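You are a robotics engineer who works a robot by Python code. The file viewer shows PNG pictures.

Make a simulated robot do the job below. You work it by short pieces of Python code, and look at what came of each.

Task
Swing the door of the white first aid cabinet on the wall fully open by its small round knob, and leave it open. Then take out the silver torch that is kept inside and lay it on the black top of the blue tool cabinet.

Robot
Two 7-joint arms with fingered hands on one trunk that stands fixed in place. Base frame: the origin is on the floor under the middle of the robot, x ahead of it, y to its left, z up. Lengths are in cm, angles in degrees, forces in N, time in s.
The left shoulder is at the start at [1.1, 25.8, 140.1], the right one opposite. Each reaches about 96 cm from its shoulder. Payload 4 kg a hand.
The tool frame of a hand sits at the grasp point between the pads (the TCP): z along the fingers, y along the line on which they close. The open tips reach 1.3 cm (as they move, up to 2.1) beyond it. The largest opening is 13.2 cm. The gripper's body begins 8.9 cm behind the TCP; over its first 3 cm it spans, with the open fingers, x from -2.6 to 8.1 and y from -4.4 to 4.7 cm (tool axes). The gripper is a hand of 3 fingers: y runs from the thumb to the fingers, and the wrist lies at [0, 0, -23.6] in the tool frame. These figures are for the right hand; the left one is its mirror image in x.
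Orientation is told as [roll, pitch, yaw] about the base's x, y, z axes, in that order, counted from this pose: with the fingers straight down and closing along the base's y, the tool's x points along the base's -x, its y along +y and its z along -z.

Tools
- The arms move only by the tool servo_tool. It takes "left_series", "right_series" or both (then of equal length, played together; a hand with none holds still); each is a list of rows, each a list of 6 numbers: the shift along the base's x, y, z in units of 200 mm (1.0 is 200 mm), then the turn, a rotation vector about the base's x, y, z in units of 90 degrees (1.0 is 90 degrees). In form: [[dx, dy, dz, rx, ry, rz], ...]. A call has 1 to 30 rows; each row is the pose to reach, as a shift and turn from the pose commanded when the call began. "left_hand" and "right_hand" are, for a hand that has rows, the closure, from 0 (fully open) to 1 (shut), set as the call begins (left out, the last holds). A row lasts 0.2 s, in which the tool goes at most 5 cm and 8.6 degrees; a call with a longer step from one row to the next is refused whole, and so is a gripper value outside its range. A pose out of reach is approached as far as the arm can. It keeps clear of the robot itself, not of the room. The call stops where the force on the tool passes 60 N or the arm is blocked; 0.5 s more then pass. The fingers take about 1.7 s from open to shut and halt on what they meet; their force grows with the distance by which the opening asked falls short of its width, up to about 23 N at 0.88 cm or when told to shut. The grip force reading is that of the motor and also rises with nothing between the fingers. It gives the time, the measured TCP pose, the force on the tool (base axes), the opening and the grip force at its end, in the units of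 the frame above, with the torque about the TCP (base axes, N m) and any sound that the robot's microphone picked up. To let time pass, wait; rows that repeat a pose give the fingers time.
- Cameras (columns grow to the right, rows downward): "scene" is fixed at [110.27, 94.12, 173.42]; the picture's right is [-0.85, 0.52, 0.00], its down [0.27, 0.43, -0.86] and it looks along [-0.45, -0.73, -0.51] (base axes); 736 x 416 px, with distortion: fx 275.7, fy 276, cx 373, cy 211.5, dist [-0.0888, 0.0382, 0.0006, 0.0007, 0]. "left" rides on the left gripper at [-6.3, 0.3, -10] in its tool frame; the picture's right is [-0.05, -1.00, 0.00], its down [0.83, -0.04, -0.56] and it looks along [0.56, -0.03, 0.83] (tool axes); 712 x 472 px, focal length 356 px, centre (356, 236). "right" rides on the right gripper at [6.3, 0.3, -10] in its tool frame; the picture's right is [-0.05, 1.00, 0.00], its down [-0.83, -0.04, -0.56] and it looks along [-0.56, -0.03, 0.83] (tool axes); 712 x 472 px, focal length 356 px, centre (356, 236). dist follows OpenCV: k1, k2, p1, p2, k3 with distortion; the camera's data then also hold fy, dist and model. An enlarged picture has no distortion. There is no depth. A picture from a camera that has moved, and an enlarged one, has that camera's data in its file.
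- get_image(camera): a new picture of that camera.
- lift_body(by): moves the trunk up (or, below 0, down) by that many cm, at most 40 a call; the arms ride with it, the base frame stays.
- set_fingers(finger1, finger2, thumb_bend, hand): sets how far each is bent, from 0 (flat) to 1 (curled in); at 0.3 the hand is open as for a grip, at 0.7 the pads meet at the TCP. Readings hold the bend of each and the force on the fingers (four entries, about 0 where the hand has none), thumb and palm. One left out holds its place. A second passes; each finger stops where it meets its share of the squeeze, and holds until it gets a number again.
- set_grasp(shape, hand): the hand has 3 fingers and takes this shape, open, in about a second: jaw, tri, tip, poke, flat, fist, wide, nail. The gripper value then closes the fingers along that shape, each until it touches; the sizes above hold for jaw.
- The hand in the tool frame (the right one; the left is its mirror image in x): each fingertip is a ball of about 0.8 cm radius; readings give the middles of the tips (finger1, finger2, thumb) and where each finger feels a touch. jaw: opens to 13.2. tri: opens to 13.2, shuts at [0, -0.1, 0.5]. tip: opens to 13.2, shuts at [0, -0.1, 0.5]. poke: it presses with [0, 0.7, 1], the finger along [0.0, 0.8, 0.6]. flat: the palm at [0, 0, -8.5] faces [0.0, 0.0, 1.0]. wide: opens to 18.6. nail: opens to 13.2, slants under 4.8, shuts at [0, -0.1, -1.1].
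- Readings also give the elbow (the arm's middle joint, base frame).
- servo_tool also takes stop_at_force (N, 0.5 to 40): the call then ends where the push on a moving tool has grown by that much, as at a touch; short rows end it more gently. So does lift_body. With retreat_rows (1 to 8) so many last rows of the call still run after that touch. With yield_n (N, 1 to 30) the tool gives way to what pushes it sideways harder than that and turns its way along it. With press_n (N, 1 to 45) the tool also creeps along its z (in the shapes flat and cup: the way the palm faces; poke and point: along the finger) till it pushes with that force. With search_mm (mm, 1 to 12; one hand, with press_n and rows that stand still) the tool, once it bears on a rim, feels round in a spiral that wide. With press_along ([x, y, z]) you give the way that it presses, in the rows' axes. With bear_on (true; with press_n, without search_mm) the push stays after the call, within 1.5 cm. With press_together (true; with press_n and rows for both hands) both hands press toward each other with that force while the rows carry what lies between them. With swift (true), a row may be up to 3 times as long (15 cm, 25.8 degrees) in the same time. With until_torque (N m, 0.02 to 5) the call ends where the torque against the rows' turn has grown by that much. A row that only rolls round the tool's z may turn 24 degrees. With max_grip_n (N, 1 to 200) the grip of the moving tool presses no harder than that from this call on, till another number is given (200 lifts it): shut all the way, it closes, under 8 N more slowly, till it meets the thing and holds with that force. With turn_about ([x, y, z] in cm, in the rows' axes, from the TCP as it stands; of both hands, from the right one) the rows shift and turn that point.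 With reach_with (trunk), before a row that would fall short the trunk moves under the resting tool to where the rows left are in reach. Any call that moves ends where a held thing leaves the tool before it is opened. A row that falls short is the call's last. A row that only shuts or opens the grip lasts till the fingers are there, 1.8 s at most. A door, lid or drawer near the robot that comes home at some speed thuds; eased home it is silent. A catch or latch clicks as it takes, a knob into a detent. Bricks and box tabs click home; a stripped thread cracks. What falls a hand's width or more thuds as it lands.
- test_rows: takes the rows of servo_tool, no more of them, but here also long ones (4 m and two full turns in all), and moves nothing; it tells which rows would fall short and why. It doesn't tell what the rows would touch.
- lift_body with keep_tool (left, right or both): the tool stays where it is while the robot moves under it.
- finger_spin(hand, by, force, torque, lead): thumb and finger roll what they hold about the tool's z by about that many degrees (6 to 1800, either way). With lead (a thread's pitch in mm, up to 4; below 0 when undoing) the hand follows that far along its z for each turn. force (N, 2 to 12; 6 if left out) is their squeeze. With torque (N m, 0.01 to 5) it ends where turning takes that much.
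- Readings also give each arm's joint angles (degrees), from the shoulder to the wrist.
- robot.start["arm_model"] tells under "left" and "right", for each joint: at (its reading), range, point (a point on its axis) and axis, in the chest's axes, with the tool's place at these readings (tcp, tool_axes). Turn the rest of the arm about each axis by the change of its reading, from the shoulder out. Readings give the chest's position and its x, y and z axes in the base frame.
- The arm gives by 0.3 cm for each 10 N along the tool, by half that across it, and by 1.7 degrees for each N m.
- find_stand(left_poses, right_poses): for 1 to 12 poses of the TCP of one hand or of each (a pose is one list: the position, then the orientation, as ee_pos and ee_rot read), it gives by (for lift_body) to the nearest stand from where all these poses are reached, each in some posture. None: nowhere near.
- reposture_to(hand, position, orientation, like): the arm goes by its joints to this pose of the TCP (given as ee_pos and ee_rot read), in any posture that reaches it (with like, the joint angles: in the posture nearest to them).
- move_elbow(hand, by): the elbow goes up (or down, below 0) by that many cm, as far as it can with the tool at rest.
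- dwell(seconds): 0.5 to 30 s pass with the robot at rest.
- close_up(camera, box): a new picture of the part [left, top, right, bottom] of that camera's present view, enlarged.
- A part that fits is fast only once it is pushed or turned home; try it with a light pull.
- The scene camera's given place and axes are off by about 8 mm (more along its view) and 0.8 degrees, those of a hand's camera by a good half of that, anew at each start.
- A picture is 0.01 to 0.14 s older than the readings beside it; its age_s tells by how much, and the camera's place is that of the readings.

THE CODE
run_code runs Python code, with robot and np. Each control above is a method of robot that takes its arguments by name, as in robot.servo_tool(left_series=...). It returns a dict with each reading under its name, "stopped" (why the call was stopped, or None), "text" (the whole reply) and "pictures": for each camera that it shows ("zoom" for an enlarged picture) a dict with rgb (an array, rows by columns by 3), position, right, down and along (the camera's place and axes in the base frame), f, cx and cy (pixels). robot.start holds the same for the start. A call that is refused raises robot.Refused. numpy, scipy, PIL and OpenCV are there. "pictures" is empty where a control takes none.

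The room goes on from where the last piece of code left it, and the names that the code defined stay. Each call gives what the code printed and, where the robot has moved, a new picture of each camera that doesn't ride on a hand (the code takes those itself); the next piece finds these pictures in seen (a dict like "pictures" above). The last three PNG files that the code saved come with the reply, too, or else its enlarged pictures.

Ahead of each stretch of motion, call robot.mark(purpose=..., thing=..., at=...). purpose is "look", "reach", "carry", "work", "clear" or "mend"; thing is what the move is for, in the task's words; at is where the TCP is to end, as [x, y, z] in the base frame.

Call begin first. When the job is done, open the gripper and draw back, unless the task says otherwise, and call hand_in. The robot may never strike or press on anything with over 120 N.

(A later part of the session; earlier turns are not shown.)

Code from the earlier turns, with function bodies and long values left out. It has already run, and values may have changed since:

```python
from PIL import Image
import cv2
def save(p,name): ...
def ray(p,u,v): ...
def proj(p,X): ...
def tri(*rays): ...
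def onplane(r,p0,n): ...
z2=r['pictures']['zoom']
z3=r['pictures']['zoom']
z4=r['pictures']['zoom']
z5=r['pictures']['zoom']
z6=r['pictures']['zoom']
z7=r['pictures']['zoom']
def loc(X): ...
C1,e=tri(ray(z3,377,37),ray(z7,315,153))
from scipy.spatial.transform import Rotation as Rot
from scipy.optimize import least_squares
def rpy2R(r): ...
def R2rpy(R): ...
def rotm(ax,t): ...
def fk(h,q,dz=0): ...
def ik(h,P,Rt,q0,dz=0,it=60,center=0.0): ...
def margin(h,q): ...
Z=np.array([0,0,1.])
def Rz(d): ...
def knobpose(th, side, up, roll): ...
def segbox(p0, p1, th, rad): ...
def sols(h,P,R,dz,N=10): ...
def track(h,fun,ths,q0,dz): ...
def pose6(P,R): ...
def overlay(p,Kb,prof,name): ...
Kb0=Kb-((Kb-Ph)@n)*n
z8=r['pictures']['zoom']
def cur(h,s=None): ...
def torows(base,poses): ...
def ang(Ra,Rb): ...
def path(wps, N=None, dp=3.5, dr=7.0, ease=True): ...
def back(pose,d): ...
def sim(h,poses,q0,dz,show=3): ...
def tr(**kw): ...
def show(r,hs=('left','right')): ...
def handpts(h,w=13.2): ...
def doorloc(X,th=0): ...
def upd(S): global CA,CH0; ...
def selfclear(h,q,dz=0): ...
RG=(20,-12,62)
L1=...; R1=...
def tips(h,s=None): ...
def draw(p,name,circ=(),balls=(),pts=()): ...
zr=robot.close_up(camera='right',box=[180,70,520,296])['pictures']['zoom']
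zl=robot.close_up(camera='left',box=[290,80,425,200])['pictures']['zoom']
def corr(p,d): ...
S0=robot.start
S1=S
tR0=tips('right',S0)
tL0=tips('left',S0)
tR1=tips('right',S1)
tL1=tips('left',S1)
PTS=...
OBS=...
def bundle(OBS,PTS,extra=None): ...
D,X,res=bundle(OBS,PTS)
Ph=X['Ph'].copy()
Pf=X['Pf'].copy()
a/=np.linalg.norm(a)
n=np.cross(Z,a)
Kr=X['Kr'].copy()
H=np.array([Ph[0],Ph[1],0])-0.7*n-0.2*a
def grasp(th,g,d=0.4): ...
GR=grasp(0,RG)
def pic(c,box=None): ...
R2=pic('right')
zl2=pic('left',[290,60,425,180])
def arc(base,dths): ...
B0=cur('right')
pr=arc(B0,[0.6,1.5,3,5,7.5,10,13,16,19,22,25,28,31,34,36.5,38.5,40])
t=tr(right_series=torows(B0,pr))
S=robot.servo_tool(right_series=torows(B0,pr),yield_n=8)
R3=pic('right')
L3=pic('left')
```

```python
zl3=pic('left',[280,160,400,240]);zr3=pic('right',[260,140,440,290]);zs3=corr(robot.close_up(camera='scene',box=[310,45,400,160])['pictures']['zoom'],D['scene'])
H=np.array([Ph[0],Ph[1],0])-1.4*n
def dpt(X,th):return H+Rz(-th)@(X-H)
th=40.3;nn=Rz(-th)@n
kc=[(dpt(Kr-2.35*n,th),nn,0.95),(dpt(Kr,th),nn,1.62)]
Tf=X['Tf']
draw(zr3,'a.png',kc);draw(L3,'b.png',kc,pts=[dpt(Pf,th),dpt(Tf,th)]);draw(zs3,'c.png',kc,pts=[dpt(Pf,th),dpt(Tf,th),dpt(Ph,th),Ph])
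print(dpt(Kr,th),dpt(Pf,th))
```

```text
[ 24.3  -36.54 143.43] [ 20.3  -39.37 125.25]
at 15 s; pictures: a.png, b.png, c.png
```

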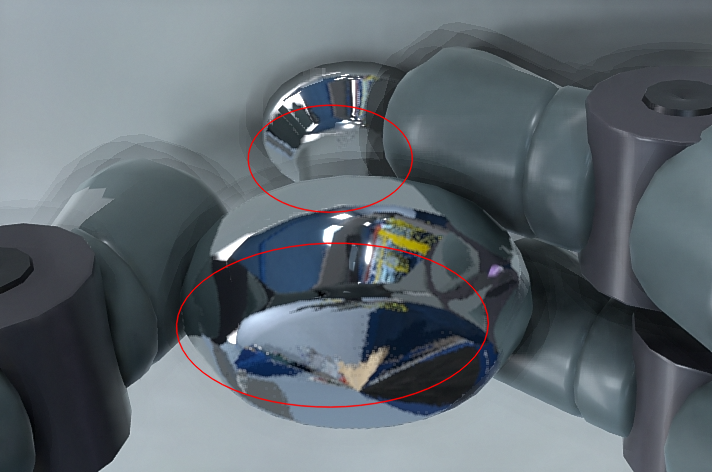

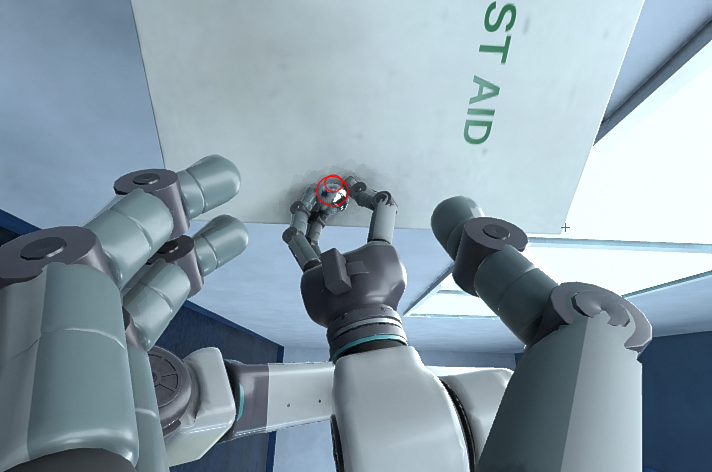

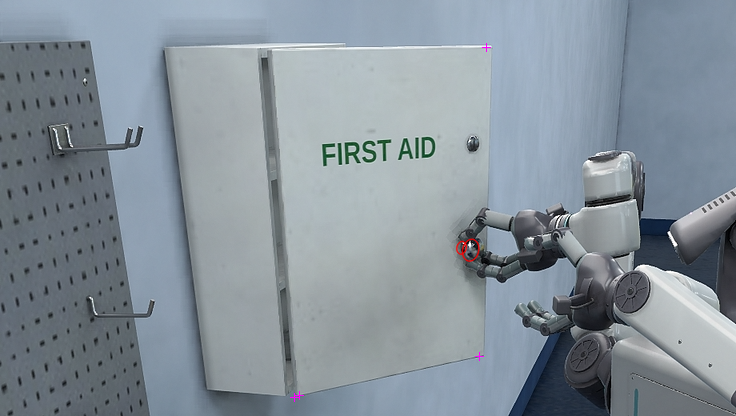

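```python
def fit(x):
    global H
    H=np.array([Ph[0],Ph[1],0])+x[0]*a+x[1]*n;th=x[2];r=[]
    for p,Xp,u,v,s in [(zr3,Kr-2.35*n,346,117,8),(zr3,Kr,366,292,8),(L3,Tf,560,233,1.5),(L3,Kr,334,196,1.5),(zs3,Tf,492,46,2),(zs3,Pf,484,356,2),(zs3,Ph,299,394,2)]:
        r+=list((proj(p,dpt(Xp,th))-[u,v])/s)
    return r+[x[0]/0.4]
s=least_squares(fit,[0,0,40]);print(s.x,np.round(fit(s.x),1));TH=s.x[2];print(H,dpt(Kr,TH))
def doorclear(h,poses,th,w):
    lo=np.array([-35.7,-1.6,125.2]);hi=np.array([0,0,171.1]);out=[]
    sx=1 if h=='right' else -1
    y=w/2+0.8
    hp=[(x,s*(y+dy),z,r) for x,s in((1.2,1),(-1.2,1),(0,-1)) for dy,z,r in((0,0.45,.85),(1,-2,1.2),(1.5,-5,1.3),(0,-8,1.3))]+[(0,0,-11,4.7),(sx*6.3,0,-11,2.5),(-sx*3,0,-12,2.5),(0,0,-17,4),(0,0,-23.6,5.5)]
    hp=np.array(hp)
    for i,(P,R) in enumerate(poses):
        L=doorloc(P+hp[:,:3]@R.T,th if np.isscalar(th) else th[i])
        out.append(round(float((np.linalg.norm(np.maximum(0,np.maximum(lo-L,L-hi)),axis=1)-hp[:,3]).min()),1))
    return out
P0,R0r=cur('right')
wr=[(P0,R0r),(P0+[-1.2,2.4,0.4],Rz(4)@R0r),(np.array([16.,-35,145]),Rz(14)@R0r),(np.array([11.5,-40,146.5]),Rz(22)@R0r),(np.array([13.,-50,147]),Rz(30)@R0r)]
pr=[(P0,R0r)]*3+path(wr,dp=2.6)
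print(len(pr),doorclear('right',pr,TH,6.5))
LG=(10,0,90)
GL=grasp(TH,LG,0.45);nn=Rz(-TH)@n
PRE=(GL[0]+6*nn,GL[1])
pl0=path([cur('left'),(GL[0]+11*nn+[2.5,0,0],GL[1]),PRE],dp=2.6)
k=11
pl=[cur('left')]*k+pl0
pr2=pr+[pr[-1]]*(len(pl)-len(pr))
print(len(pl),doorclear('left',pl0,TH,6.5))
print(tr(left_series=torows(cur('left'),pl),right_series=torows(cur('right'),pr2)))
sim('right',pr,S['right_joint angles'],0)
```

```text
[-0.02 -0.22 40.69] [ 1.6 -0.1 -0.2  0.   1.6 -0.7 -1.4  0.8 -0.9  0.3 -1.  -0.5 -0.6  0.6
 -0.1]
[ 55.04 -36.94   0.  ] [ 23.57 -36.68 143.43]
16 [0.4, 0.4, 0.4, 1.4, 2.7, 2.9, 3.9, 4.1, 4.2, 4.7, 5.0, 5.1, 5.6, 6.5, 7.2, 7.6]
22 [24.6, 23.0, 20.9, 18.9, 16.9, 14.9, 12.9, 10.9, 8.9, 7.3, 6.5]
every row is in reach
0 [ 24. -37. 143.] [ 43. 144.  33. 134. -83. 112.  61.] el [-11. -44. 148.] wr [ 14. -16. 148.] e0.0 self4
3 [ 23. -36. 144.] [ 44. 146.  34. 134. -80. 111.  61.] el [-12. -43. 148.] wr [ 13. -15. 148.] e0.0 self3
6 [ 18. -35. 145.] [ 59. 137.  36. 136. -75. 112.  48.] el [-15. -47. 142.] wr [  4. -16. 150.] e0.0 self4
9 [ 12. -38. 146.] [ 83. 129.  24. 133. -74. 113.  27.] el [-17. -51. 131.] wr [ -4. -22. 151.] e0.0 self10
12 [ 12. -45. 147.] [104. 124.   3. 131. -80. 110.  10.] el [-15. -54. 124.] wr [ -6. -30. 152.] e0.0 self18
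15 [ 13. -50. 147.] [116. 127. -15. 128. -83. 102.  -2.] el [-16. -53. 120.] wr [ -6. -37. 152.] e0.0 self20
at 15 s; pictures: scene
```

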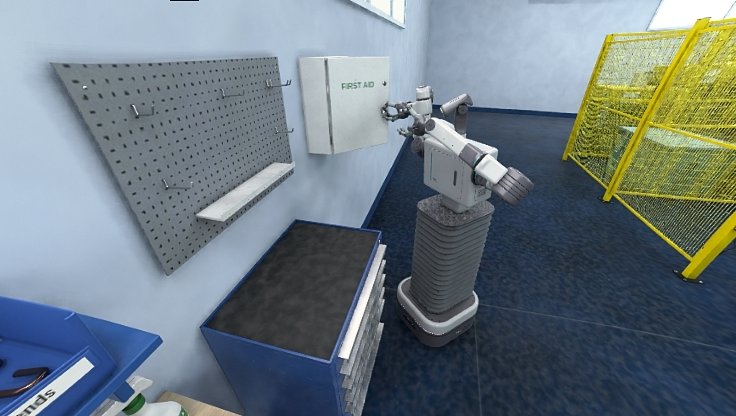

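```python
robot.mark(purpose='clear',thing='knob of the first aid cabinet door',at=[float(x) for x in wr[-1][0]])
S=robot.servo_tool(right_series=[[0,0,0,0,0,0]],right_hand=0.5);show(S,['right'])
wr[0]=cur('right')
pr=path(wr,dp=2.6)
pl=[cur('left')]*8+pl0
pr2=pr+[pr[-1]]*(len(pl)-len(pr))
t=tr(left_series=torows(cur('left'),pl),right_series=torows(cur('right'),pr2));print(t)
if 'every row' in t:
    robot.mark(purpose='reach',thing='knob of the first aid cabinet door (left hand takes over)',at=[float(x) for x in PRE[0]])
    S=robot.servo_tool(left_series=torows(cur('left'),pl),right_series=torows(cur('right'),pr2));show(S);upd(S)
    R4=pic('right');save(R4,'r.png');L4=pic('left');zl4=pic('left',[180,70,520,296])
    nn=Rz(-TH)@n
    draw(zl4,'a.png',[(dpt(Kr-2.35*n,TH),nn,0.95),(dpt(Kr,TH),nn,1.62)],[(t,0.8) for t in tips('left')]);draw(L4,'b.png',pts=[dpt(Pf,TH),dpt(Tf,TH)])
```

```text
stopped None t 18.1
right [23.62, -36.99, 143.48] [-76.4, 27.4, 31.5] F [-0.2, 0.9, -0.6] M [0.01, -0.01, -0.03] w 6.6 g 0.1 q [43.1, 144.2, 33.7, 134.3, -82.0, 112.7, 61.0] el [-11.44, -44.17, 148.0]
  > right joints allow a turn about the tool's z of: [110.0, -230.0]
  > trunk travel left (down, up): [-26.8, 19.3]
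every row is in reach
stopped None t 22.8
left [23.17, -31.37, 143.21] [-89.9, 0.5, 14.8] F [-0.1, -0.4, -0.3] M [0.01, 0.0, 0.0] w 6.55 g 0.1 q [128.0, 5.3, -67.9, 112.5, -131.9, 41.7, 78.9] el [32.4, 26.22, 142.86]
right [13.4, -50.45, 146.94] [-76.7, 27.2, 61.2] F [-0.4, -0.4, 0.6] M [-0.01, 0.01, -0.02] w 6.6 g 0.0 q [115.1, 127.5, -14.2, 127.2, -83.2, 101.4, -1.9] el [-15.81, -53.0, 119.89]
  > left joints allow a turn about the tool's z of: [40.0, -140.0]
  > right joints allow a turn about the tool's z of: [170.0, -170.0]
  > trunk travel left (down, up): [-26.8, 19.3]
at 23 s; pictures: scene, r.png, a.png, b.png
```

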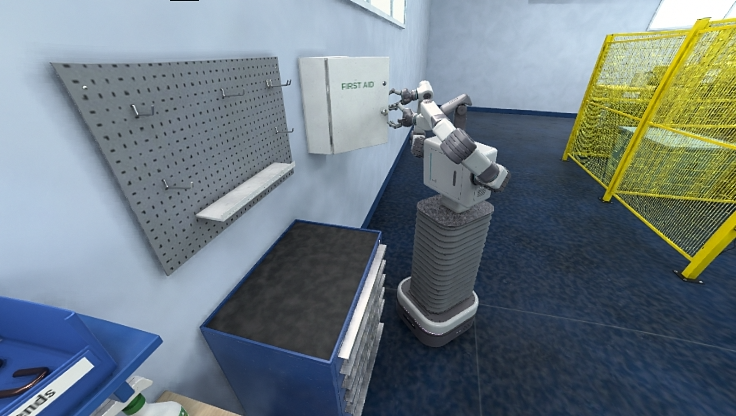

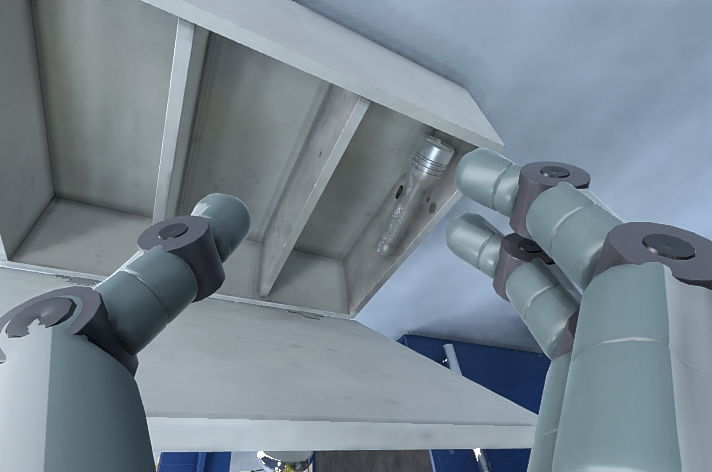

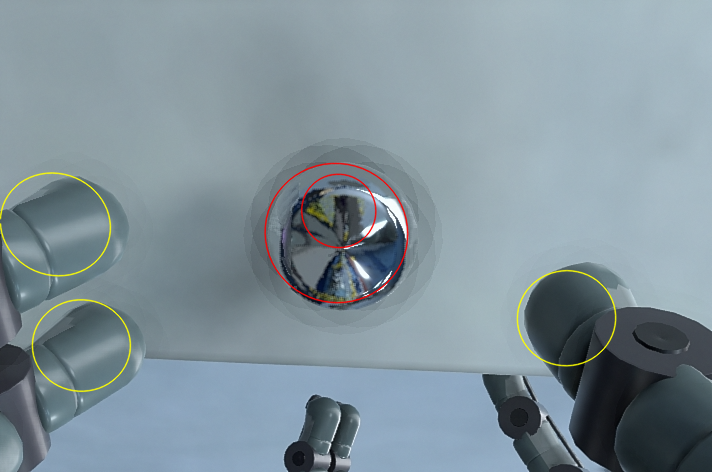

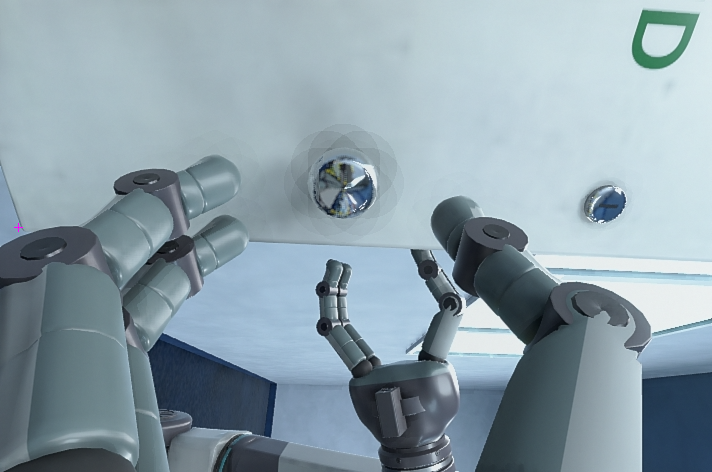

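```python
zr4=pic('right',[200,380,560,472]);nn=Rz(-TH)@n
draw(zr4,'a.png',[(dpt(Kr-2.35*n,TH),nn,0.95),(dpt(Kr,TH),nn,1.62)],pts=[dpt(Pf+Z*k,TH) for k in range(0,46,3)]+[dpt(Pf+Z*k-1.5*n,TH) for k in range(0,46,3)])
zt4=pic('right',[320,90,520,330]);save(zt4,'b.png')
print(onplane(ray(zl4,343,239),dpt(Kr,TH),nn),dpt(Kr,TH))
print(doorloc(GL[0]+np.array([[1.2,2.0,.5],[-1.2,2.0,.5],[0,-2.3,.4]])@GL[1].T,TH))
ps=[back(GL,2),GL]+arc(GL,np.arange(4,93,4))
print(tr(left_series=torows(cur('left'),ps)))
sim('left',ps,S['left_joint angles'],0,2)
```

```text
[ 23.49 -36.69 143.59] [ 23.57 -36.68 143.43]
[[-32.4    1.33 141.43]
 [-30.04   1.75 141.43]
 [-31.24   1.64 145.73]]
left hand would fall short: row 22, 23, 24, 25 (row 22: joint 5, 6 at its end (1 is at the shoulder); short by 2.4 cm and 4.0 degrees; no clear posture reaches the last pose from here; with reach_with the robot looks for a place from which the rows are in reach)
0 [ 23. -35. 143.] [ 128.   -1.  -69.  106. -134.   41.   78.] el [ 32.  22. 143.] wr [ 17. -12. 143.] e0.0 self3
2 [ 24. -35. 143.] [ 126.    1.  -70.  105. -131.   34.   74.] el [ 33.  23. 142.] wr [ 19. -12. 143.] e0.0 self4
4 [ 24. -31. 143.] [ 126.   11.  -74.  108. -117.   19.   62.] el [ 33.  29. 142.] wr [ 23.  -7. 143.] e0.0 self7
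6 [ 26. -26. 143.] [ 151.   18. -100.  109. -104.  -14.   66.] el [ 24.  34. 151.] wr [ 28.  -3. 143.] e0.0 self10
8 [ 27. -22. 143.] [ 153.   22. -106.  108. -118.  -29.   80.] el [ 23.  36. 151.] wr [ 33.   1. 143.] e0.0 self14
10 [ 30. -19. 143.] [ 150.   25. -109.  104. -128.  -42.   86.] el [ 24.  37. 149.] wr [ 38.   3. 143.] e0.0 self14
12 [ 32. -15. 143.] [ 146.   25. -110.   97. -135.  -56.   90.] el [ 25.  38. 148.] wr [ 44.   5. 143.] e0.0 self14
14 [ 36. -12. 143.] [ 141.   23. -110.   87. -140.  -70.   93.] el [ 28.  37. 146.] wr [ 50.   6. 143.] e0.0 self13
16 [ 39. -10. 143.] [ 136.   19. -110.   74. -143.  -85.   96.] el [ 30.  34. 144.] wr [ 56.   7. 143.] e0.0 self12
18 [ 43.  -8. 143.] [ 129.   12. -108.   57. -145. -101.  100.] el [ 33.  30. 142.] wr [ 62.   6. 143.] e0.0 self10
20 [ 47.  -7. 143.] [ 116.    2.  -83.   34. -164. -115.  113.] el [ 36.  24. 136.] wr [ 68.   5. 143.] e0.3 self8
22 [ 52.  -6. 143.] [ 113.    3.  -81.   34. -164. -115.  115.] el [ 37.  25. 134.] wr [ 69.   6. 141.] e5.4 self8
24 [ 56.  -6. 143.] [ 110.    3.  -78.   32. -164. -115.  117.] el [ 37.  24. 133.] wr [ 70.   6. 139.] e10.6 self9
at 23 s; pictures: scene, a.png, b.png
```

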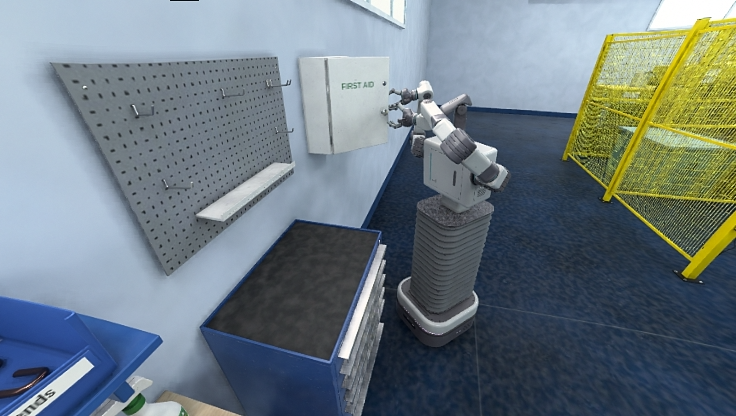

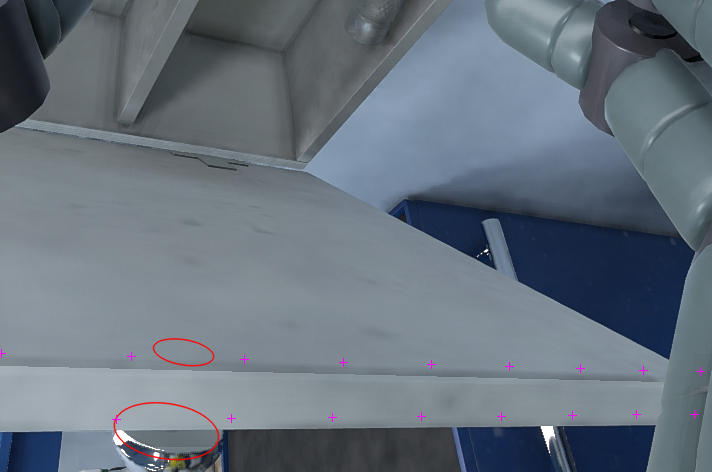

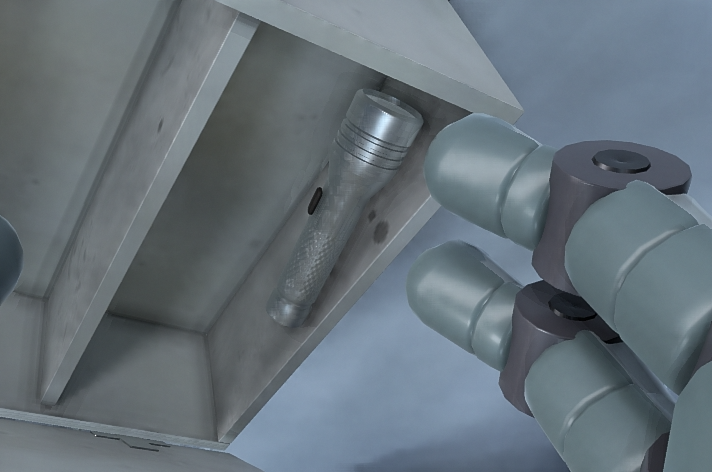

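```python
TH=41.0
GL=grasp(TH,LG,0.5);GL=(GL[0]+[0,0,0.15],GL[1])
pl=path([cur('left'),back(GL,2.5),GL],dp=2)
robot.mark(purpose='reach',thing='knob of the first aid cabinet door',at=[float(x) for x in GL[0]])
S=robot.servo_tool(left_series=torows(cur('left'),pl),left_hand=0.56);show(S,['left'])
if S['stopped'] is None and np.linalg.norm(S['left_contact_force'])<6:
    S=robot.servo_tool(left_series=[[0,0,0,0,0,0]],left_hand=1.0);show(S,['left'])
print(S['left_fingertips'],S['left_finger forces'],doorloc(tips('left'),TH))
L5=pic('left');save(L5,'a.png')
ff=S['left_finger forces']
if 1.8<S['left_grip_width']<3.5 and ff[4]>2:
    BL=cur('left')
    pl=arc(BL,[1,3,6,10,14,18,22,26,30,34,38,41,43,44])
    robot.mark(purpose='work',thing='door of the first aid cabinet, by its knob',at=[float(x) for x in pl[-1][0]])
    S=robot.servo_tool(left_series=torows(BL,pl),yield_n=8);show(S,['left']);upd(S)
    print(pl[-1][0],R2rpy(pl[-1][1]),S['left_fingertips'],S['left_finger forces'])
    L6=pic('left');save(L6,'b.png');R6=pic('right');save(R6,'c.png')
```

```text
stopped None t 24.7
left [23.72, -36.73, 143.71] [-90.1, 0.0, 13.7] F [0.0, -0.1, 0.4] M [0.02, -0.02, 0.01] w 5.8 g 0.0 q [128.0, -2.7, -69.7, 103.0, -134.1, 38.7, 77.3] el [32.31, 21.29, 143.38]
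  > left joints allow a turn about the tool's z of: [60.0, -140.0]
  > trunk travel left (down, up): [-26.8, 19.3]
stopped None t 26.6
left [23.76, -36.75, 143.68] [-90.1, 0.0, 13.7] F [-1.2, -0.1, 0.6] M [0.03, -0.01, 0.04] w 2.7 g 16.2 q [127.9, -2.7, -69.7, 103.0, -134.1, 38.7, 77.3] el [32.22, 21.21, 142.78]
  > left joints allow a turn about the tool's z of: [60.0, -140.0]
  > trunk travel left (down, up): [-26.8, 19.3]
[[-1.14, 1.98, 0.45], [1.3, 2.15, 0.56], [0.03, -2.14, 0.24]] [6.9, 5.3, 0.0, 0.1, 11.6, 0.1] [[-30.01   1.97 141.7 ]
 [-32.4    1.46 141.53]
 [-31.2    1.99 145.82]]
stopped None t 29.8
left [32.75, -15.09, 143.68] [-90.1, -0.4, -30.6] F [0.4, -1.6, 0.0] M [-0.01, -0.09, -0.13] w 2.35 g 23.2 q [148.7, 23.8, -114.2, 95.8, -131.6, -60.0, 87.5] el [24.53, 36.74, 148.99]
  > left joints allow a turn about the tool's z of: [280.0, -90.0]
  > trunk travel left (down, up): [-26.8, 19.3]
[ 32.67 -15.07 143.68] [-90.1   0.  -30.3] [[-1.27, 1.47, 0.37], [1.22, 1.37, 0.26], [0.07, -1.66, 0.16]] [9.0, 19.3, 0.0, 0.0, 18.2, 0.0]
at 30 s; pictures: scene, a.png, b.png, c.png
```

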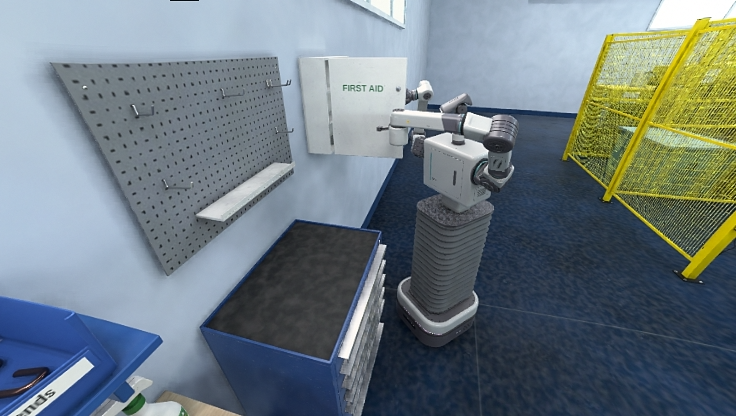

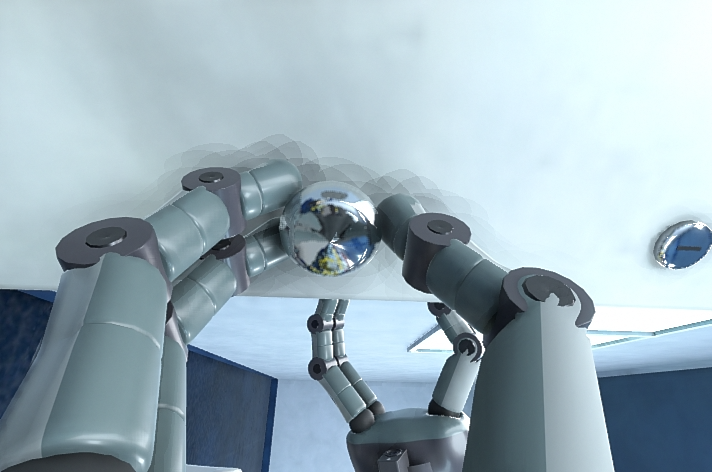

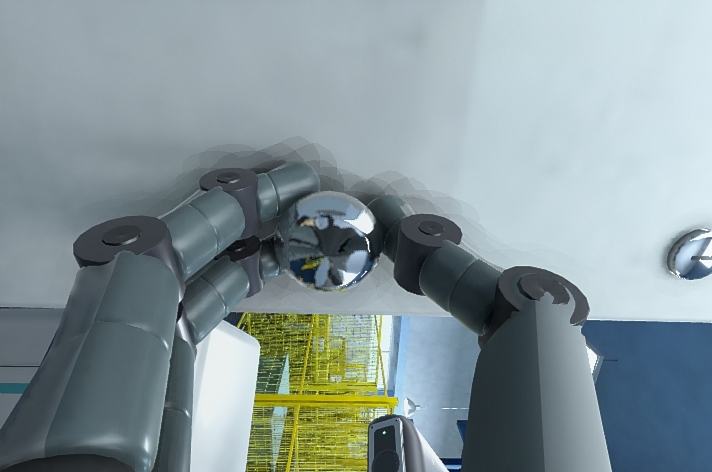

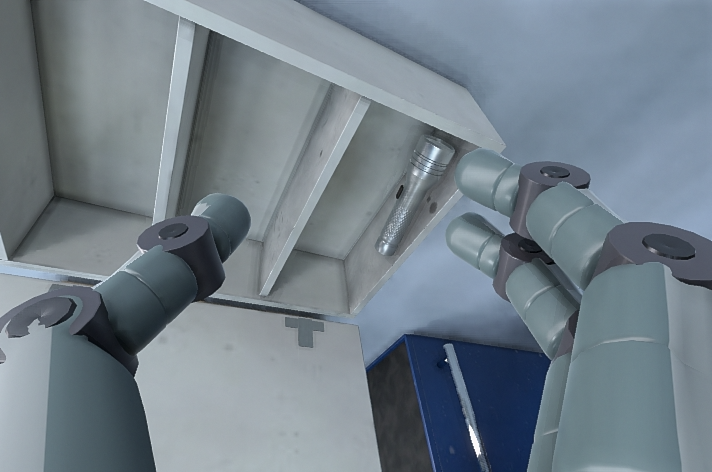

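```python
BL2=cur('left')
pl=arc(BL2,np.arange(2,31.1,2))
print(tr(left_series=torows(BL2,pl)))
robot.mark(purpose='work',thing='door of the first aid cabinet, by its knob, to its stop',at=[float(x) for x in pl[-1][0]])
S=robot.servo_tool(left_series=torows(BL2,pl),stop_at_force=7);show(S,['left']);upd(S)
def doorangle():
    v=cur('left')[0]-H;v0=BL[0]-H
    return 41+(np.degrees(np.arctan2(v0[1],v0[0])-np.arctan2(v[1],v[0]))%360),np.linalg.norm(v[:2]),np.linalg.norm(v0[:2])
print(doorangle(),S['left_fingertips'],S['left_finger forces'])
L7=pic('left');save(L7,'b.png');R7=pic('right');save(R7,'c.png')
```

```text
every row is in reach
stopped stopped in row 11 (left hand): the force on the tool changed by as much as was asked; the commanded pose now lies on the row's line, as far along as the tool got t 34.9
left [40.68, -9.25, 143.76] [-90.2, -0.4, -49.7] F [-2.2, -1.8, -0.1] M [-0.07, -0.09, -0.15] w 2.27 g 23.2 q [134.8, 15.3, -111.9, 67.2, -141.3, -92.9, 96.0] el [30.76, 31.94, 144.35]
  > left joints allow a turn about the tool's z of: [280.0, -80.0]
  > trunk travel left (down, up): [-26.9, 19.3]
  > stopped in row 11 (left hand): the force on the tool changed by as much as was asked; the commanded pose now lies on the row's line, as far along as the tool got
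(np.float64(103.23206492647535), np.float64(31.197352907668296), np.float64(31.283183709643726)) [[-1.27, 1.47, 0.37], [1.2, 1.49, 0.22], [0.03, -1.66, 0.2]] [10.2, 25.5, 0.0, 0.0, 17.4, 0.0]
at 35 s; pictures: scene, b.png, c.png
```

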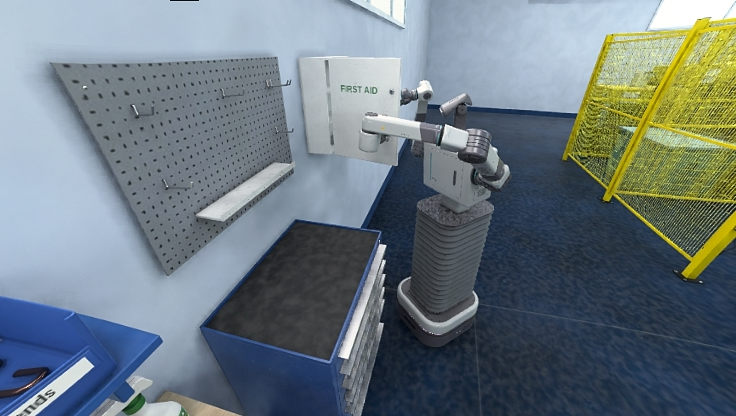

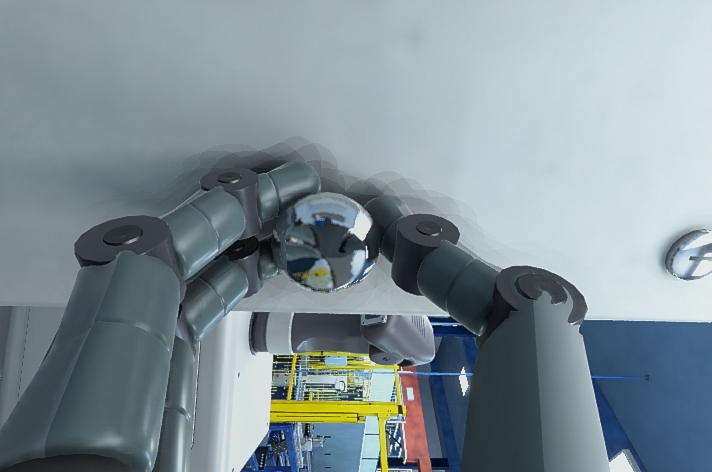

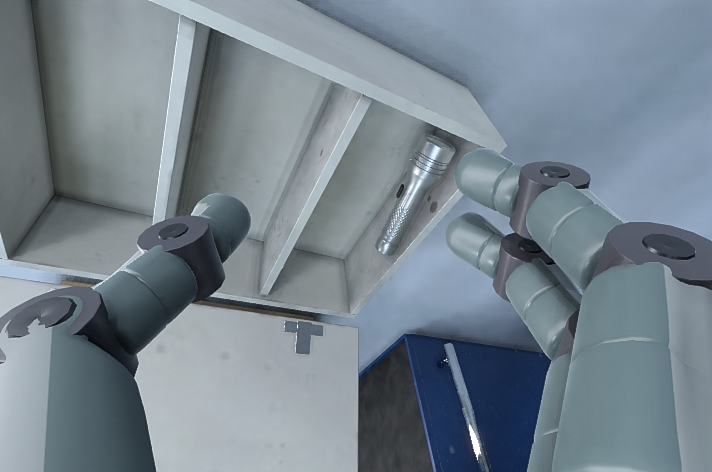

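```python
BL3=cur('left')
pl=arc(BL3,[0.5,1,1.5,2,2.5,3])
robot.mark(purpose='work',thing='door of the first aid cabinet, by its knob, to its stop',at=[float(x) for x in pl[1][0]])
S=robot.servo_tool(left_series=torows(BL3,pl),stop_at_force=9);show(S,['left']);upd(S)
print(doorangle(),S['left_fingertips'],S['left_finger forces'])
R8=pic('right');zd=pic('right',[200,280,440,472]);save(zd,'a.png')
zt=pic('right',[320,90,520,330]);save(zt,'b.png')
```

```text
stopped stopped in row 4 (left hand): the force on the tool changed by as much as was asked; the commanded pose now lies on the row's line, as far along as the tool got t 36.2
left [40.68, -9.24, 143.78] [-90.3, -0.4, -51.8] F [-4.9, -1.6, -2.0] M [-0.06, 0.01, -0.04] w 2.25 g 22.7 q [133.6, 14.0, -111.1, 64.9, -141.5, -95.4, 96.4] el [31.33, 31.18, 143.81]
  > left joints allow a turn about the tool's z of: [280.0, -80.0]
  > trunk travel left (down, up): [-26.9, 19.3]
  > stopped in row 4 (left hand): the force on the tool changed by as much as was asked; the commanded pose now lies on the row's line, as far along as the tool got
(np.float64(103.24051763686201), np.float64(31.206230476528514), np.float64(31.283183709643726)) [[-1.27, 1.47, 0.37], [1.2, 1.49, 0.22], [0.03, -1.66, 0.2]] [10.3, 25.7, 0.0, 0.1, 16.9, 0.0]
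at 36 s; pictures: scene, a.png, b.png
```

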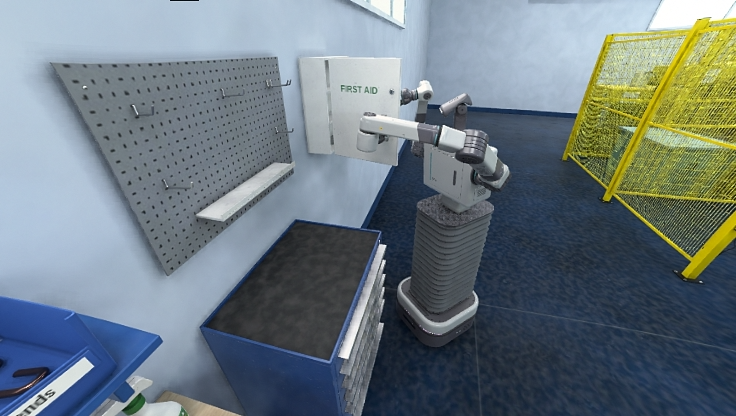

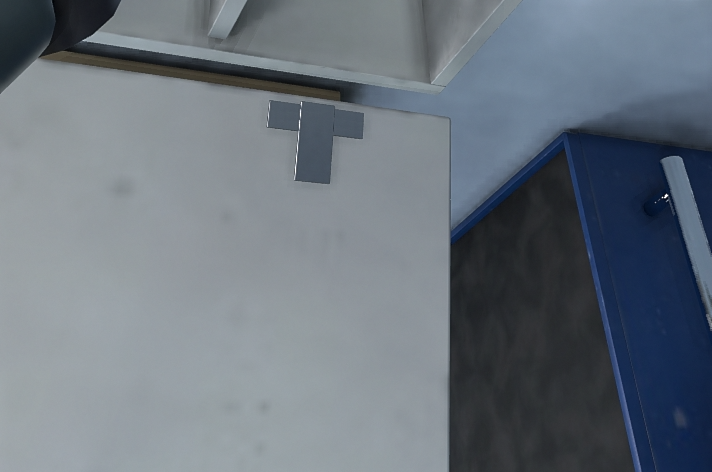

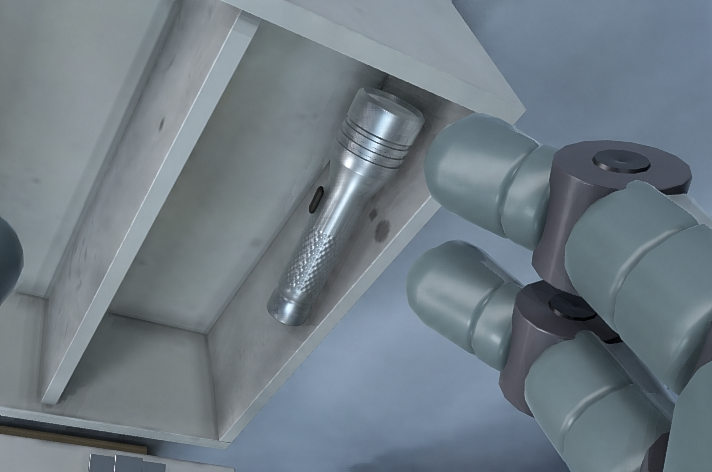

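```python
TH=104.0
def W(l): return np.array([Ph[0],Ph[1],0])+l[0]*a+l[1]*n+l[2]*Z
for nm,u,v in [('outer bottom hinge front',228,447),('inner bottom hinge front',219,440),('outer bottom free',519,119),('free outer edge upper',283,0)]:
    print(nm,loc(onplane(ray(zt,u,v),W([0,-1.8,0]),n)), loc(onplane(ray(zt,u,v),W([0,0,125.1]),Z)))
for ai in (-0.8,):
  for nm,u,v in [('inner bottom hinge front',219,440),('inner back bottom',206,334),('shelf front bottom',57,403),('shelf front top',41,401),('shelf back bottom',108,312),('shelf back top',45,297)]:
    print(nm,loc(onplane(ray(zt,u,v),W([ai,0,0]),a)))
for nm,u,v in [('shelf front bottom',258,23),('shelf front top',240,14)]:
    print(nm,loc(onplane(ray(zt,u,v),W([0,-2.6,0]),n)))
zt2=pic('right',[360,120,480,270]);save(zt2,'a.png')
print(loc(zt['position']))
for zc in (127.6,128.1):
  for nm,u,v in [('tail',288,308),('head end',391,107),('button',316,199)]:
    print(nm,loc(onplane(ray(zt,u,v),W([0,0,zc]),Z)))
```

```text
outer bottom hinge front [ -0.19  -1.8  124.76] [ -0.77  -1.42 125.1 ]
inner bottom hinge front [ -1.02  -1.8  126.02] [  0.61  -2.87 125.1 ]
outer bottom free [-35.24  -1.8  124.9 ] [-35.32  -1.58 125.1 ]
free outer edge upper [-35.8   -1.8  139.76] [-22.71 -39.53 125.1 ]
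inner bottom hinge front [ -0.8   -1.95 125.89]
inner back bottom [ -0.8  -13.25 125.97]
shelf front bottom [ -0.8   -2.99 139.63]
shelf front top [ -0.8   -2.94 140.86]
shelf back bottom [ -0.8  -13.29 135.6 ]
shelf back top [ -0.8  -13.41 141.23]
shelf front bottom [-34.1   -2.6  139.99]
shelf front top [-34.16  -2.6  140.95]
[-46.04  27.74 151.25]
tail [-15.9   -3.65 127.6 ]
head end [-30.33  -8.31 127.6 ]
button [-21.7   -9.06 127.6 ]
tail [-16.54  -2.99 128.1 ]
head end [-30.66  -7.55 128.1 ]
button [-22.21  -8.28 128.1 ]
at 36 s; pictures: a.png
```

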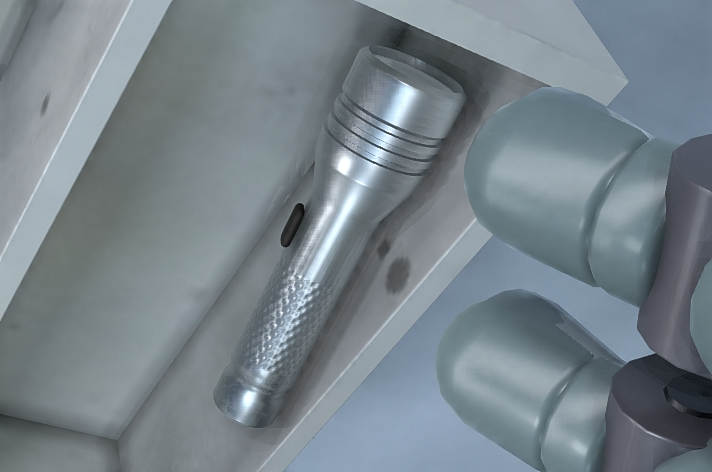

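```python
def gridover(p,pose,box,k,name,plane='yz'):
    im=cv2.resize(p['rgb'][box[1]:box[3],box[0]:box[2]],None,fx=k,fy=k,interpolation=cv2.INTER_CUBIC)
    P,R=pose
    def q(u,z):
        v=np.array([0,u,z]) if plane=='yz' else np.array([u,0,z])
        w=(proj(p,P+R@v)-box[:2]+0.5)*k;return tuple(int(round(t)) for t in w)
    for z in range(0,-31,-2):
        for u in range(-10,11,2):
            cv2.circle(im,q(u,z),2 if (u%10 or z%10) else 4,(255,0,0) if u>=0 else (255,255,0),-1)
    Image.fromarray(im).save(name)
    print(name,'view dir in tool',R.T@(P-10*R[:,2]-p['position'])/np.linalg.norm(P-10*R[:,2]-p['position']))
gridover(corr(L1,D['left']),cur('right',S1),[280,125,450,360],4,'a.png')
gridover(corr(z5,D['scene']),cur('right',S0),[480,0,736,416],2,'b.png','xz')
# torch fit on the enlarged picture
def torchcirc(T0,T1,prof):
    ax=(T1-T0)/np.linalg.norm(T1-T0)
    return [(T0+ax*s,ax,r) for s,r in prof]
T0=onplane(ray(zt2,246,402),W([0,0,127.45]),Z);T1=onplane(ray(zt2,416,76),W([0,0,128.15]),Z)
print(loc(T0),loc(T1),np.linalg.norm(T1-T0))
Lt=np.linalg.norm(T1-T0)
draw(zt2,'c.png',torchcirc(T0,T1,[(0,1.45),(3,1.45),(6,1.45),(9,1.45),(Lt-4,2.1),(Lt,2.1)]),pts=[T0+(T1-T0)*7.5/Lt+1.7*Z])
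```

```text
a.png view dir in tool [0.91 0.42 0.05]
b.png view dir in tool [ 0.49 -0.87  0.06]
[-15.57  -3.76 127.45] [-30.86  -7.29 128.15] 15.710168626048521
at 36 s; pictures: a.png, b.png, c.png
```

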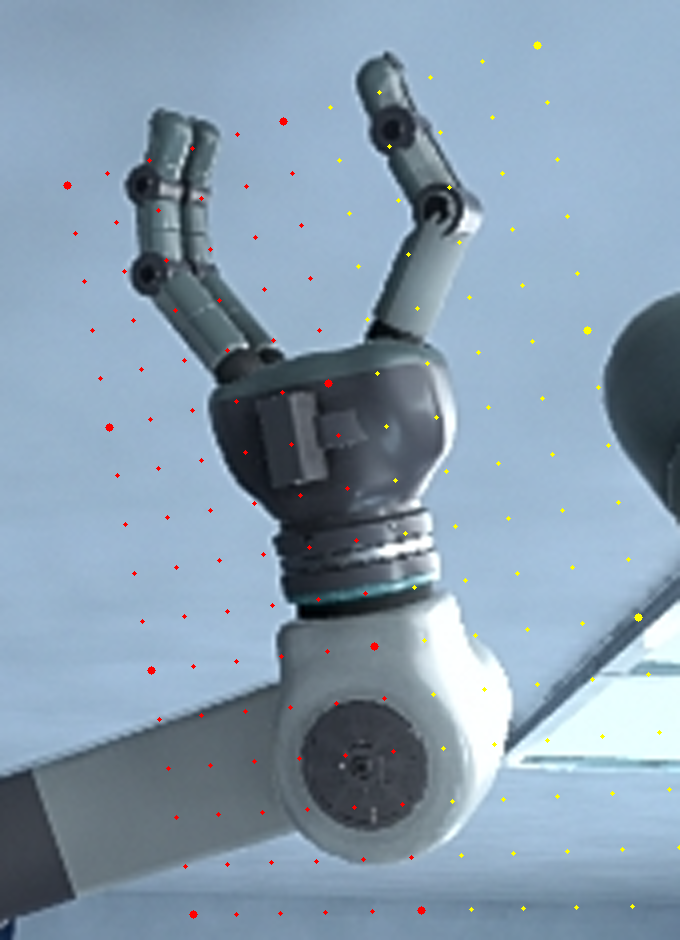

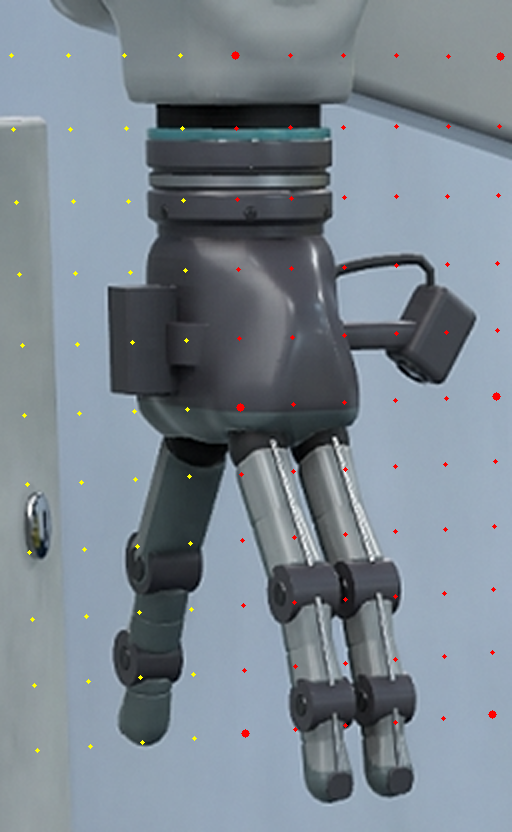

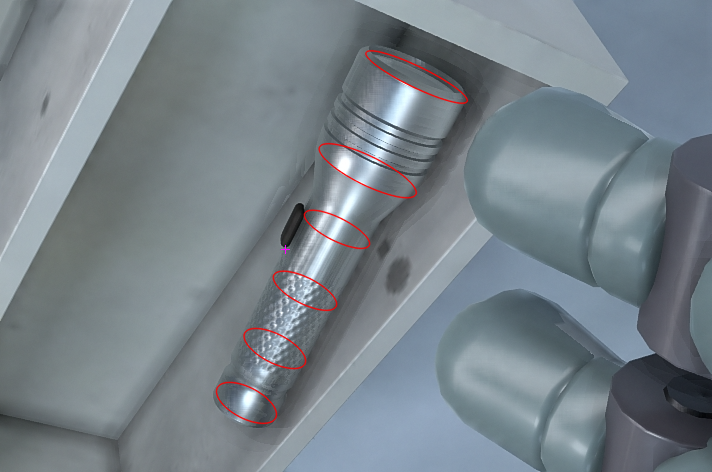

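```python
T0=onplane(ray(zt2,245,402),W([0,0,127.55]),Z);T1=onplane(ray(zt2,413,76),W([0,0,128.2]),Z)
def ring(c,r,z,N=12):return [(c[0]+r*np.cos(t),c[1]+r*np.sin(t),z,0) for t in np.linspace(0,2*np.pi,N,endpoint=False)]
def boxp(xs,ys,zs):return [(x,y,z,0) for x in xs for y in ys for z in zs]
BODY=boxp((-2.6,0,2.6),(-3.8,3.8),np.arange(-9,-13.1,-1))+boxp((-1.3,0,1.3),(-4.5,4.7),np.arange(-9,-12.6,-0.7))+boxp((-2.2,0,2.2),(-3.4,3.4),(-13.5,-14))
for z in np.arange(-14.5,-18.6,-0.8):BODY+=ring((0,0),3.35,z)
for z in np.arange(-18.8,-29,-1.):BODY+=ring((0,0),4.4 if z>-20.5 else 5.5,z)
BODY+=boxp((-5.3,-3.5),(-1.4,1.4),(-10.4,-11.5,-12.5,-13.6))+boxp((5.5,7,8.5),(-1.3,1.9),(-10,-11,-12,-13.3))+boxp((3,5,7),(0.3,),(-14.4,))
BODY=np.array(BODY,float)
def fingers(yf,yt):
    o=[]
    for x,sg,y in((1.2,1,yf),(-1.2,1,yf),(0,-1,yt)):
        ch=np.array([(y,0.45,.83),(.9*y+1.45,-1.8,1.05),(.6*y+3.4,-4.9,1.15),(3.1,-9,1.1)])
        for i in range(3):
            for u in (0,.5):
                c=ch[i]*(1-u)+ch[i+1]*u;o.append((x,sg*c[0],c[1],c[2]))
    return np.array(o)
BOX={'floor':([-35.6,-14.7,124.9],[0,-1.8,126.0]),'shelf':([-35,-14,139.7],[0,-2.9,141.1]),'shelf2':([-35,-14,154.5],[0,-2.9,156.2]),'sideR':([-35.7,-14.7,125],[-34.6,-1.8,171]),'sideL':([-1,-14.7,125],[0.1,-1.8,171]),'back':([-100,-20,0],[200,-13.3,250]),'toolcab':([24,-14.7,0],[92,34,96.8])}
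def sdbox(L,lo,hi):
    lo=np.array(lo);hi=np.array(hi);d=np.maximum(lo-L,L-hi)
    return np.linalg.norm(np.maximum(d,0),axis=1)+np.minimum(d.max(1),0)
def clear(Xw,rad):
    L=doorloc(Xw,0);o={k:float((sdbox(L,*b)-rad).min()) for k,b in BOX.items()}
    o['door']=float((sdbox(doorloc(Xw,TH),[-35.7,-1.7,125.1],[0,0,171.1])-rad).min());return o
def handclear(pose,yf,yt):
    hp=np.r_[BODY,fingers(yf,yt)];return clear(pose[0]+hp[:,:3]@pose[1].T,hp[:,3])
def tgrasp(s,t,p,thumb_back,yawoff=0,rb=1.55,zmin=126.95):
    u=(T0-T1)/np.linalg.norm(T0-T1)  # toward the tail
    C=T0-u*s
    u=Rz(-yawoff)@u
    f=np.cross(Z,u);f/=np.linalg.norm(f);up=np.cross(u,f)
    t=np.radians(t);p=np.radians(p)
    z0=-up*np.cos(t)-f*np.sin(t);y=f*np.cos(t)-up*np.sin(t)
    z=z0*np.cos(p)-u*np.sin(p)
    fr=y.copy()
    if not thumb_back:y=-y
    R=np.c_[np.cross(y,z),y,z]
    for d in np.arange(0,2.2,0.05):   # tip line this far short of the axis
        P=C-d*z0-0.45*z
        offs=[(1.2,1),(-1.2,1),(0,-1)];angs=[];low=1e9
        for x,sg in offs:
            dd=-(P+R@[x,0,0.45]-C)@z0
            yy=np.sqrt(max((rb+.8)**2-max(dd,0)**2,0));angs.append(np.degrees(np.arcsin(np.clip(dd/(rb+.8),-1,1))))
            low=min(low,(P+R@[x,sg*(yy+0.15),0.45])[2])
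        if low>=zmin:break
    return (P,R),d,np.array(angs)
res=[]
for tb in (True,False):
  for s in (5,6.5):
    for t in (15,20,25,30,35,40):
      for p in (-30,-20,-10,0,10,20,30):
        for yo in (0,8):
          G,d,an=tgrasp(s,t,p,tb,yo)
          c=handclear(G,*((2.45,3.3) if tb else (3.3,2.45)));c.pop('floor')
          k=min(c,key=c.get);res.append((tb,s,t,p,yo,round(d,2),an.round().tolist(),k,round(c[k],1)))
for tb in (True,False):
  for s in (5,6.5):
    rr=sorted([r for r in res if r[0]==tb and r[1]==s and r[-1]>0.6],key=lambda r:r[5]-0.15*r[-1])
    for r in rr[:8]:print(r)
```

```text
(True, 5, 40, 0, 8, np.float64(0.95), [24.0, 24.0, 24.0], 'shelf', 1.6)
(True, 5, 40, 0, 0, np.float64(0.95), [24.0, 24.0, 24.0], 'shelf', 1.4)
(True, 5, 35, 10, 0, np.float64(0.95), [30.0, 18.0, 24.0], 'shelf', 0.9)
(True, 5, 35, 10, 8, np.float64(0.95), [30.0, 18.0, 24.0], 'shelf', 0.9)
(True, 5, 40, -10, 8, np.float64(1.1), [22.0, 34.0, 28.0], 'shelf', 1.4)
(True, 5, 40, 10, 0, np.float64(1.15), [35.0, 24.0, 29.0], 'shelf', 1.7)
(True, 5, 40, 10, 8, np.float64(1.15), [35.0, 24.0, 29.0], 'shelf', 1.7)
(True, 5, 40, -10, 0, np.float64(1.1), [22.0, 34.0, 28.0], 'shelf', 1.1)
(True, 6.5, 40, 0, 8, np.float64(0.9), [23.0, 23.0, 23.0], 'shelf', 1.3)
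(True, 6.5, 40, 0, 0, np.float64(0.9), [23.0, 23.0, 23.0], 'shelf', 1.1)
(True, 6.5, 40, -10, 8, np.float64(1.0), [20.0, 31.0, 25.0], 'shelf', 1.1)
(True, 6.5, 40, 10, 0, np.float64(1.1), [34.0, 22.0, 28.0], 'shelf', 1.5)
(True, 6.5, 40, -10, 0, np.float64(1.0), [20.0, 31.0, 25.0], 'shelf', 0.8)
(True, 6.5, 40, 10, 8, np.float64(1.1), [34.0, 22.0, 28.0], 'shelf', 1.4)
(True, 6.5, 35, 20, 0, np.float64(1.1), [40.0, 17.0, 28.0], 'shelf', 1.0)
(True, 6.5, 35, 20, 8, np.float64(1.1), [40.0, 17.0, 28.0], 'shelf', 0.7)
(False, 5, 30, 30, 0, np.float64(0.5), [-2.0, 28.0, 12.0], 'shelf', 0.7)
(False, 5, 35, 30, 0, np.float64(0.7), [2.0, 34.0, 17.0], 'shelf', 1.5)
(False, 5, 35, 20, 0, np.float64(0.7), [7.0, 28.0, 17.0], 'shelf', 1.1)
(False, 5, 35, 30, 8, np.float64(0.7), [2.0, 34.0, 17.0], 'shelf', 1.0)
(False, 5, 40, 30, 0, np.float64(0.9), [7.0, 40.0, 23.0], 'shelf', 2.2)
(False, 5, 35, 20, 8, np.float64(0.7), [7.0, 28.0, 17.0], 'shelf', 0.8)
(False, 5, 35, 10, 0, np.float64(0.7), [12.0, 23.0, 17.0], 'shelf', 0.7)
(False, 5, 40, 20, 0, np.float64(0.9), [12.0, 34.0, 23.0], 'shelf', 1.9)
(False, 6.5, 35, 30, 0, np.float64(0.65), [1.0, 32.0, 16.0], 'shelf', 1.2)
(False, 6.5, 35, 20, 0, np.float64(0.65), [6.0, 27.0, 16.0], 'shelf', 0.8)
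(False, 6.5, 35, 30, 8, np.float64(0.65), [1.0, 32.0, 16.0], 'shelf', 0.7)
(False, 6.5, 40, 30, 0, np.float64(0.85), [6.0, 38.0, 21.0], 'shelf', 2.0)
(False, 6.5, 40, 20, 0, np.float64(0.85), [11.0, 32.0, 21.0], 'shelf', 1.6)
(False, 6.5, 40, 30, 8, np.float64(0.85), [6.0, 38.0, 21.0], 'shelf', 1.6)
(False, 6.5, 40, 20, 8, np.float64(0.85), [11.0, 32.0, 21.0], 'shelf', 1.4)
(False, 6.5, 40, 10, 0, np.float64(0.85), [16.0, 27.0, 21.0], 'shelf', 1.3)
at 36 s; pictures: none, as the robot has not moved
```

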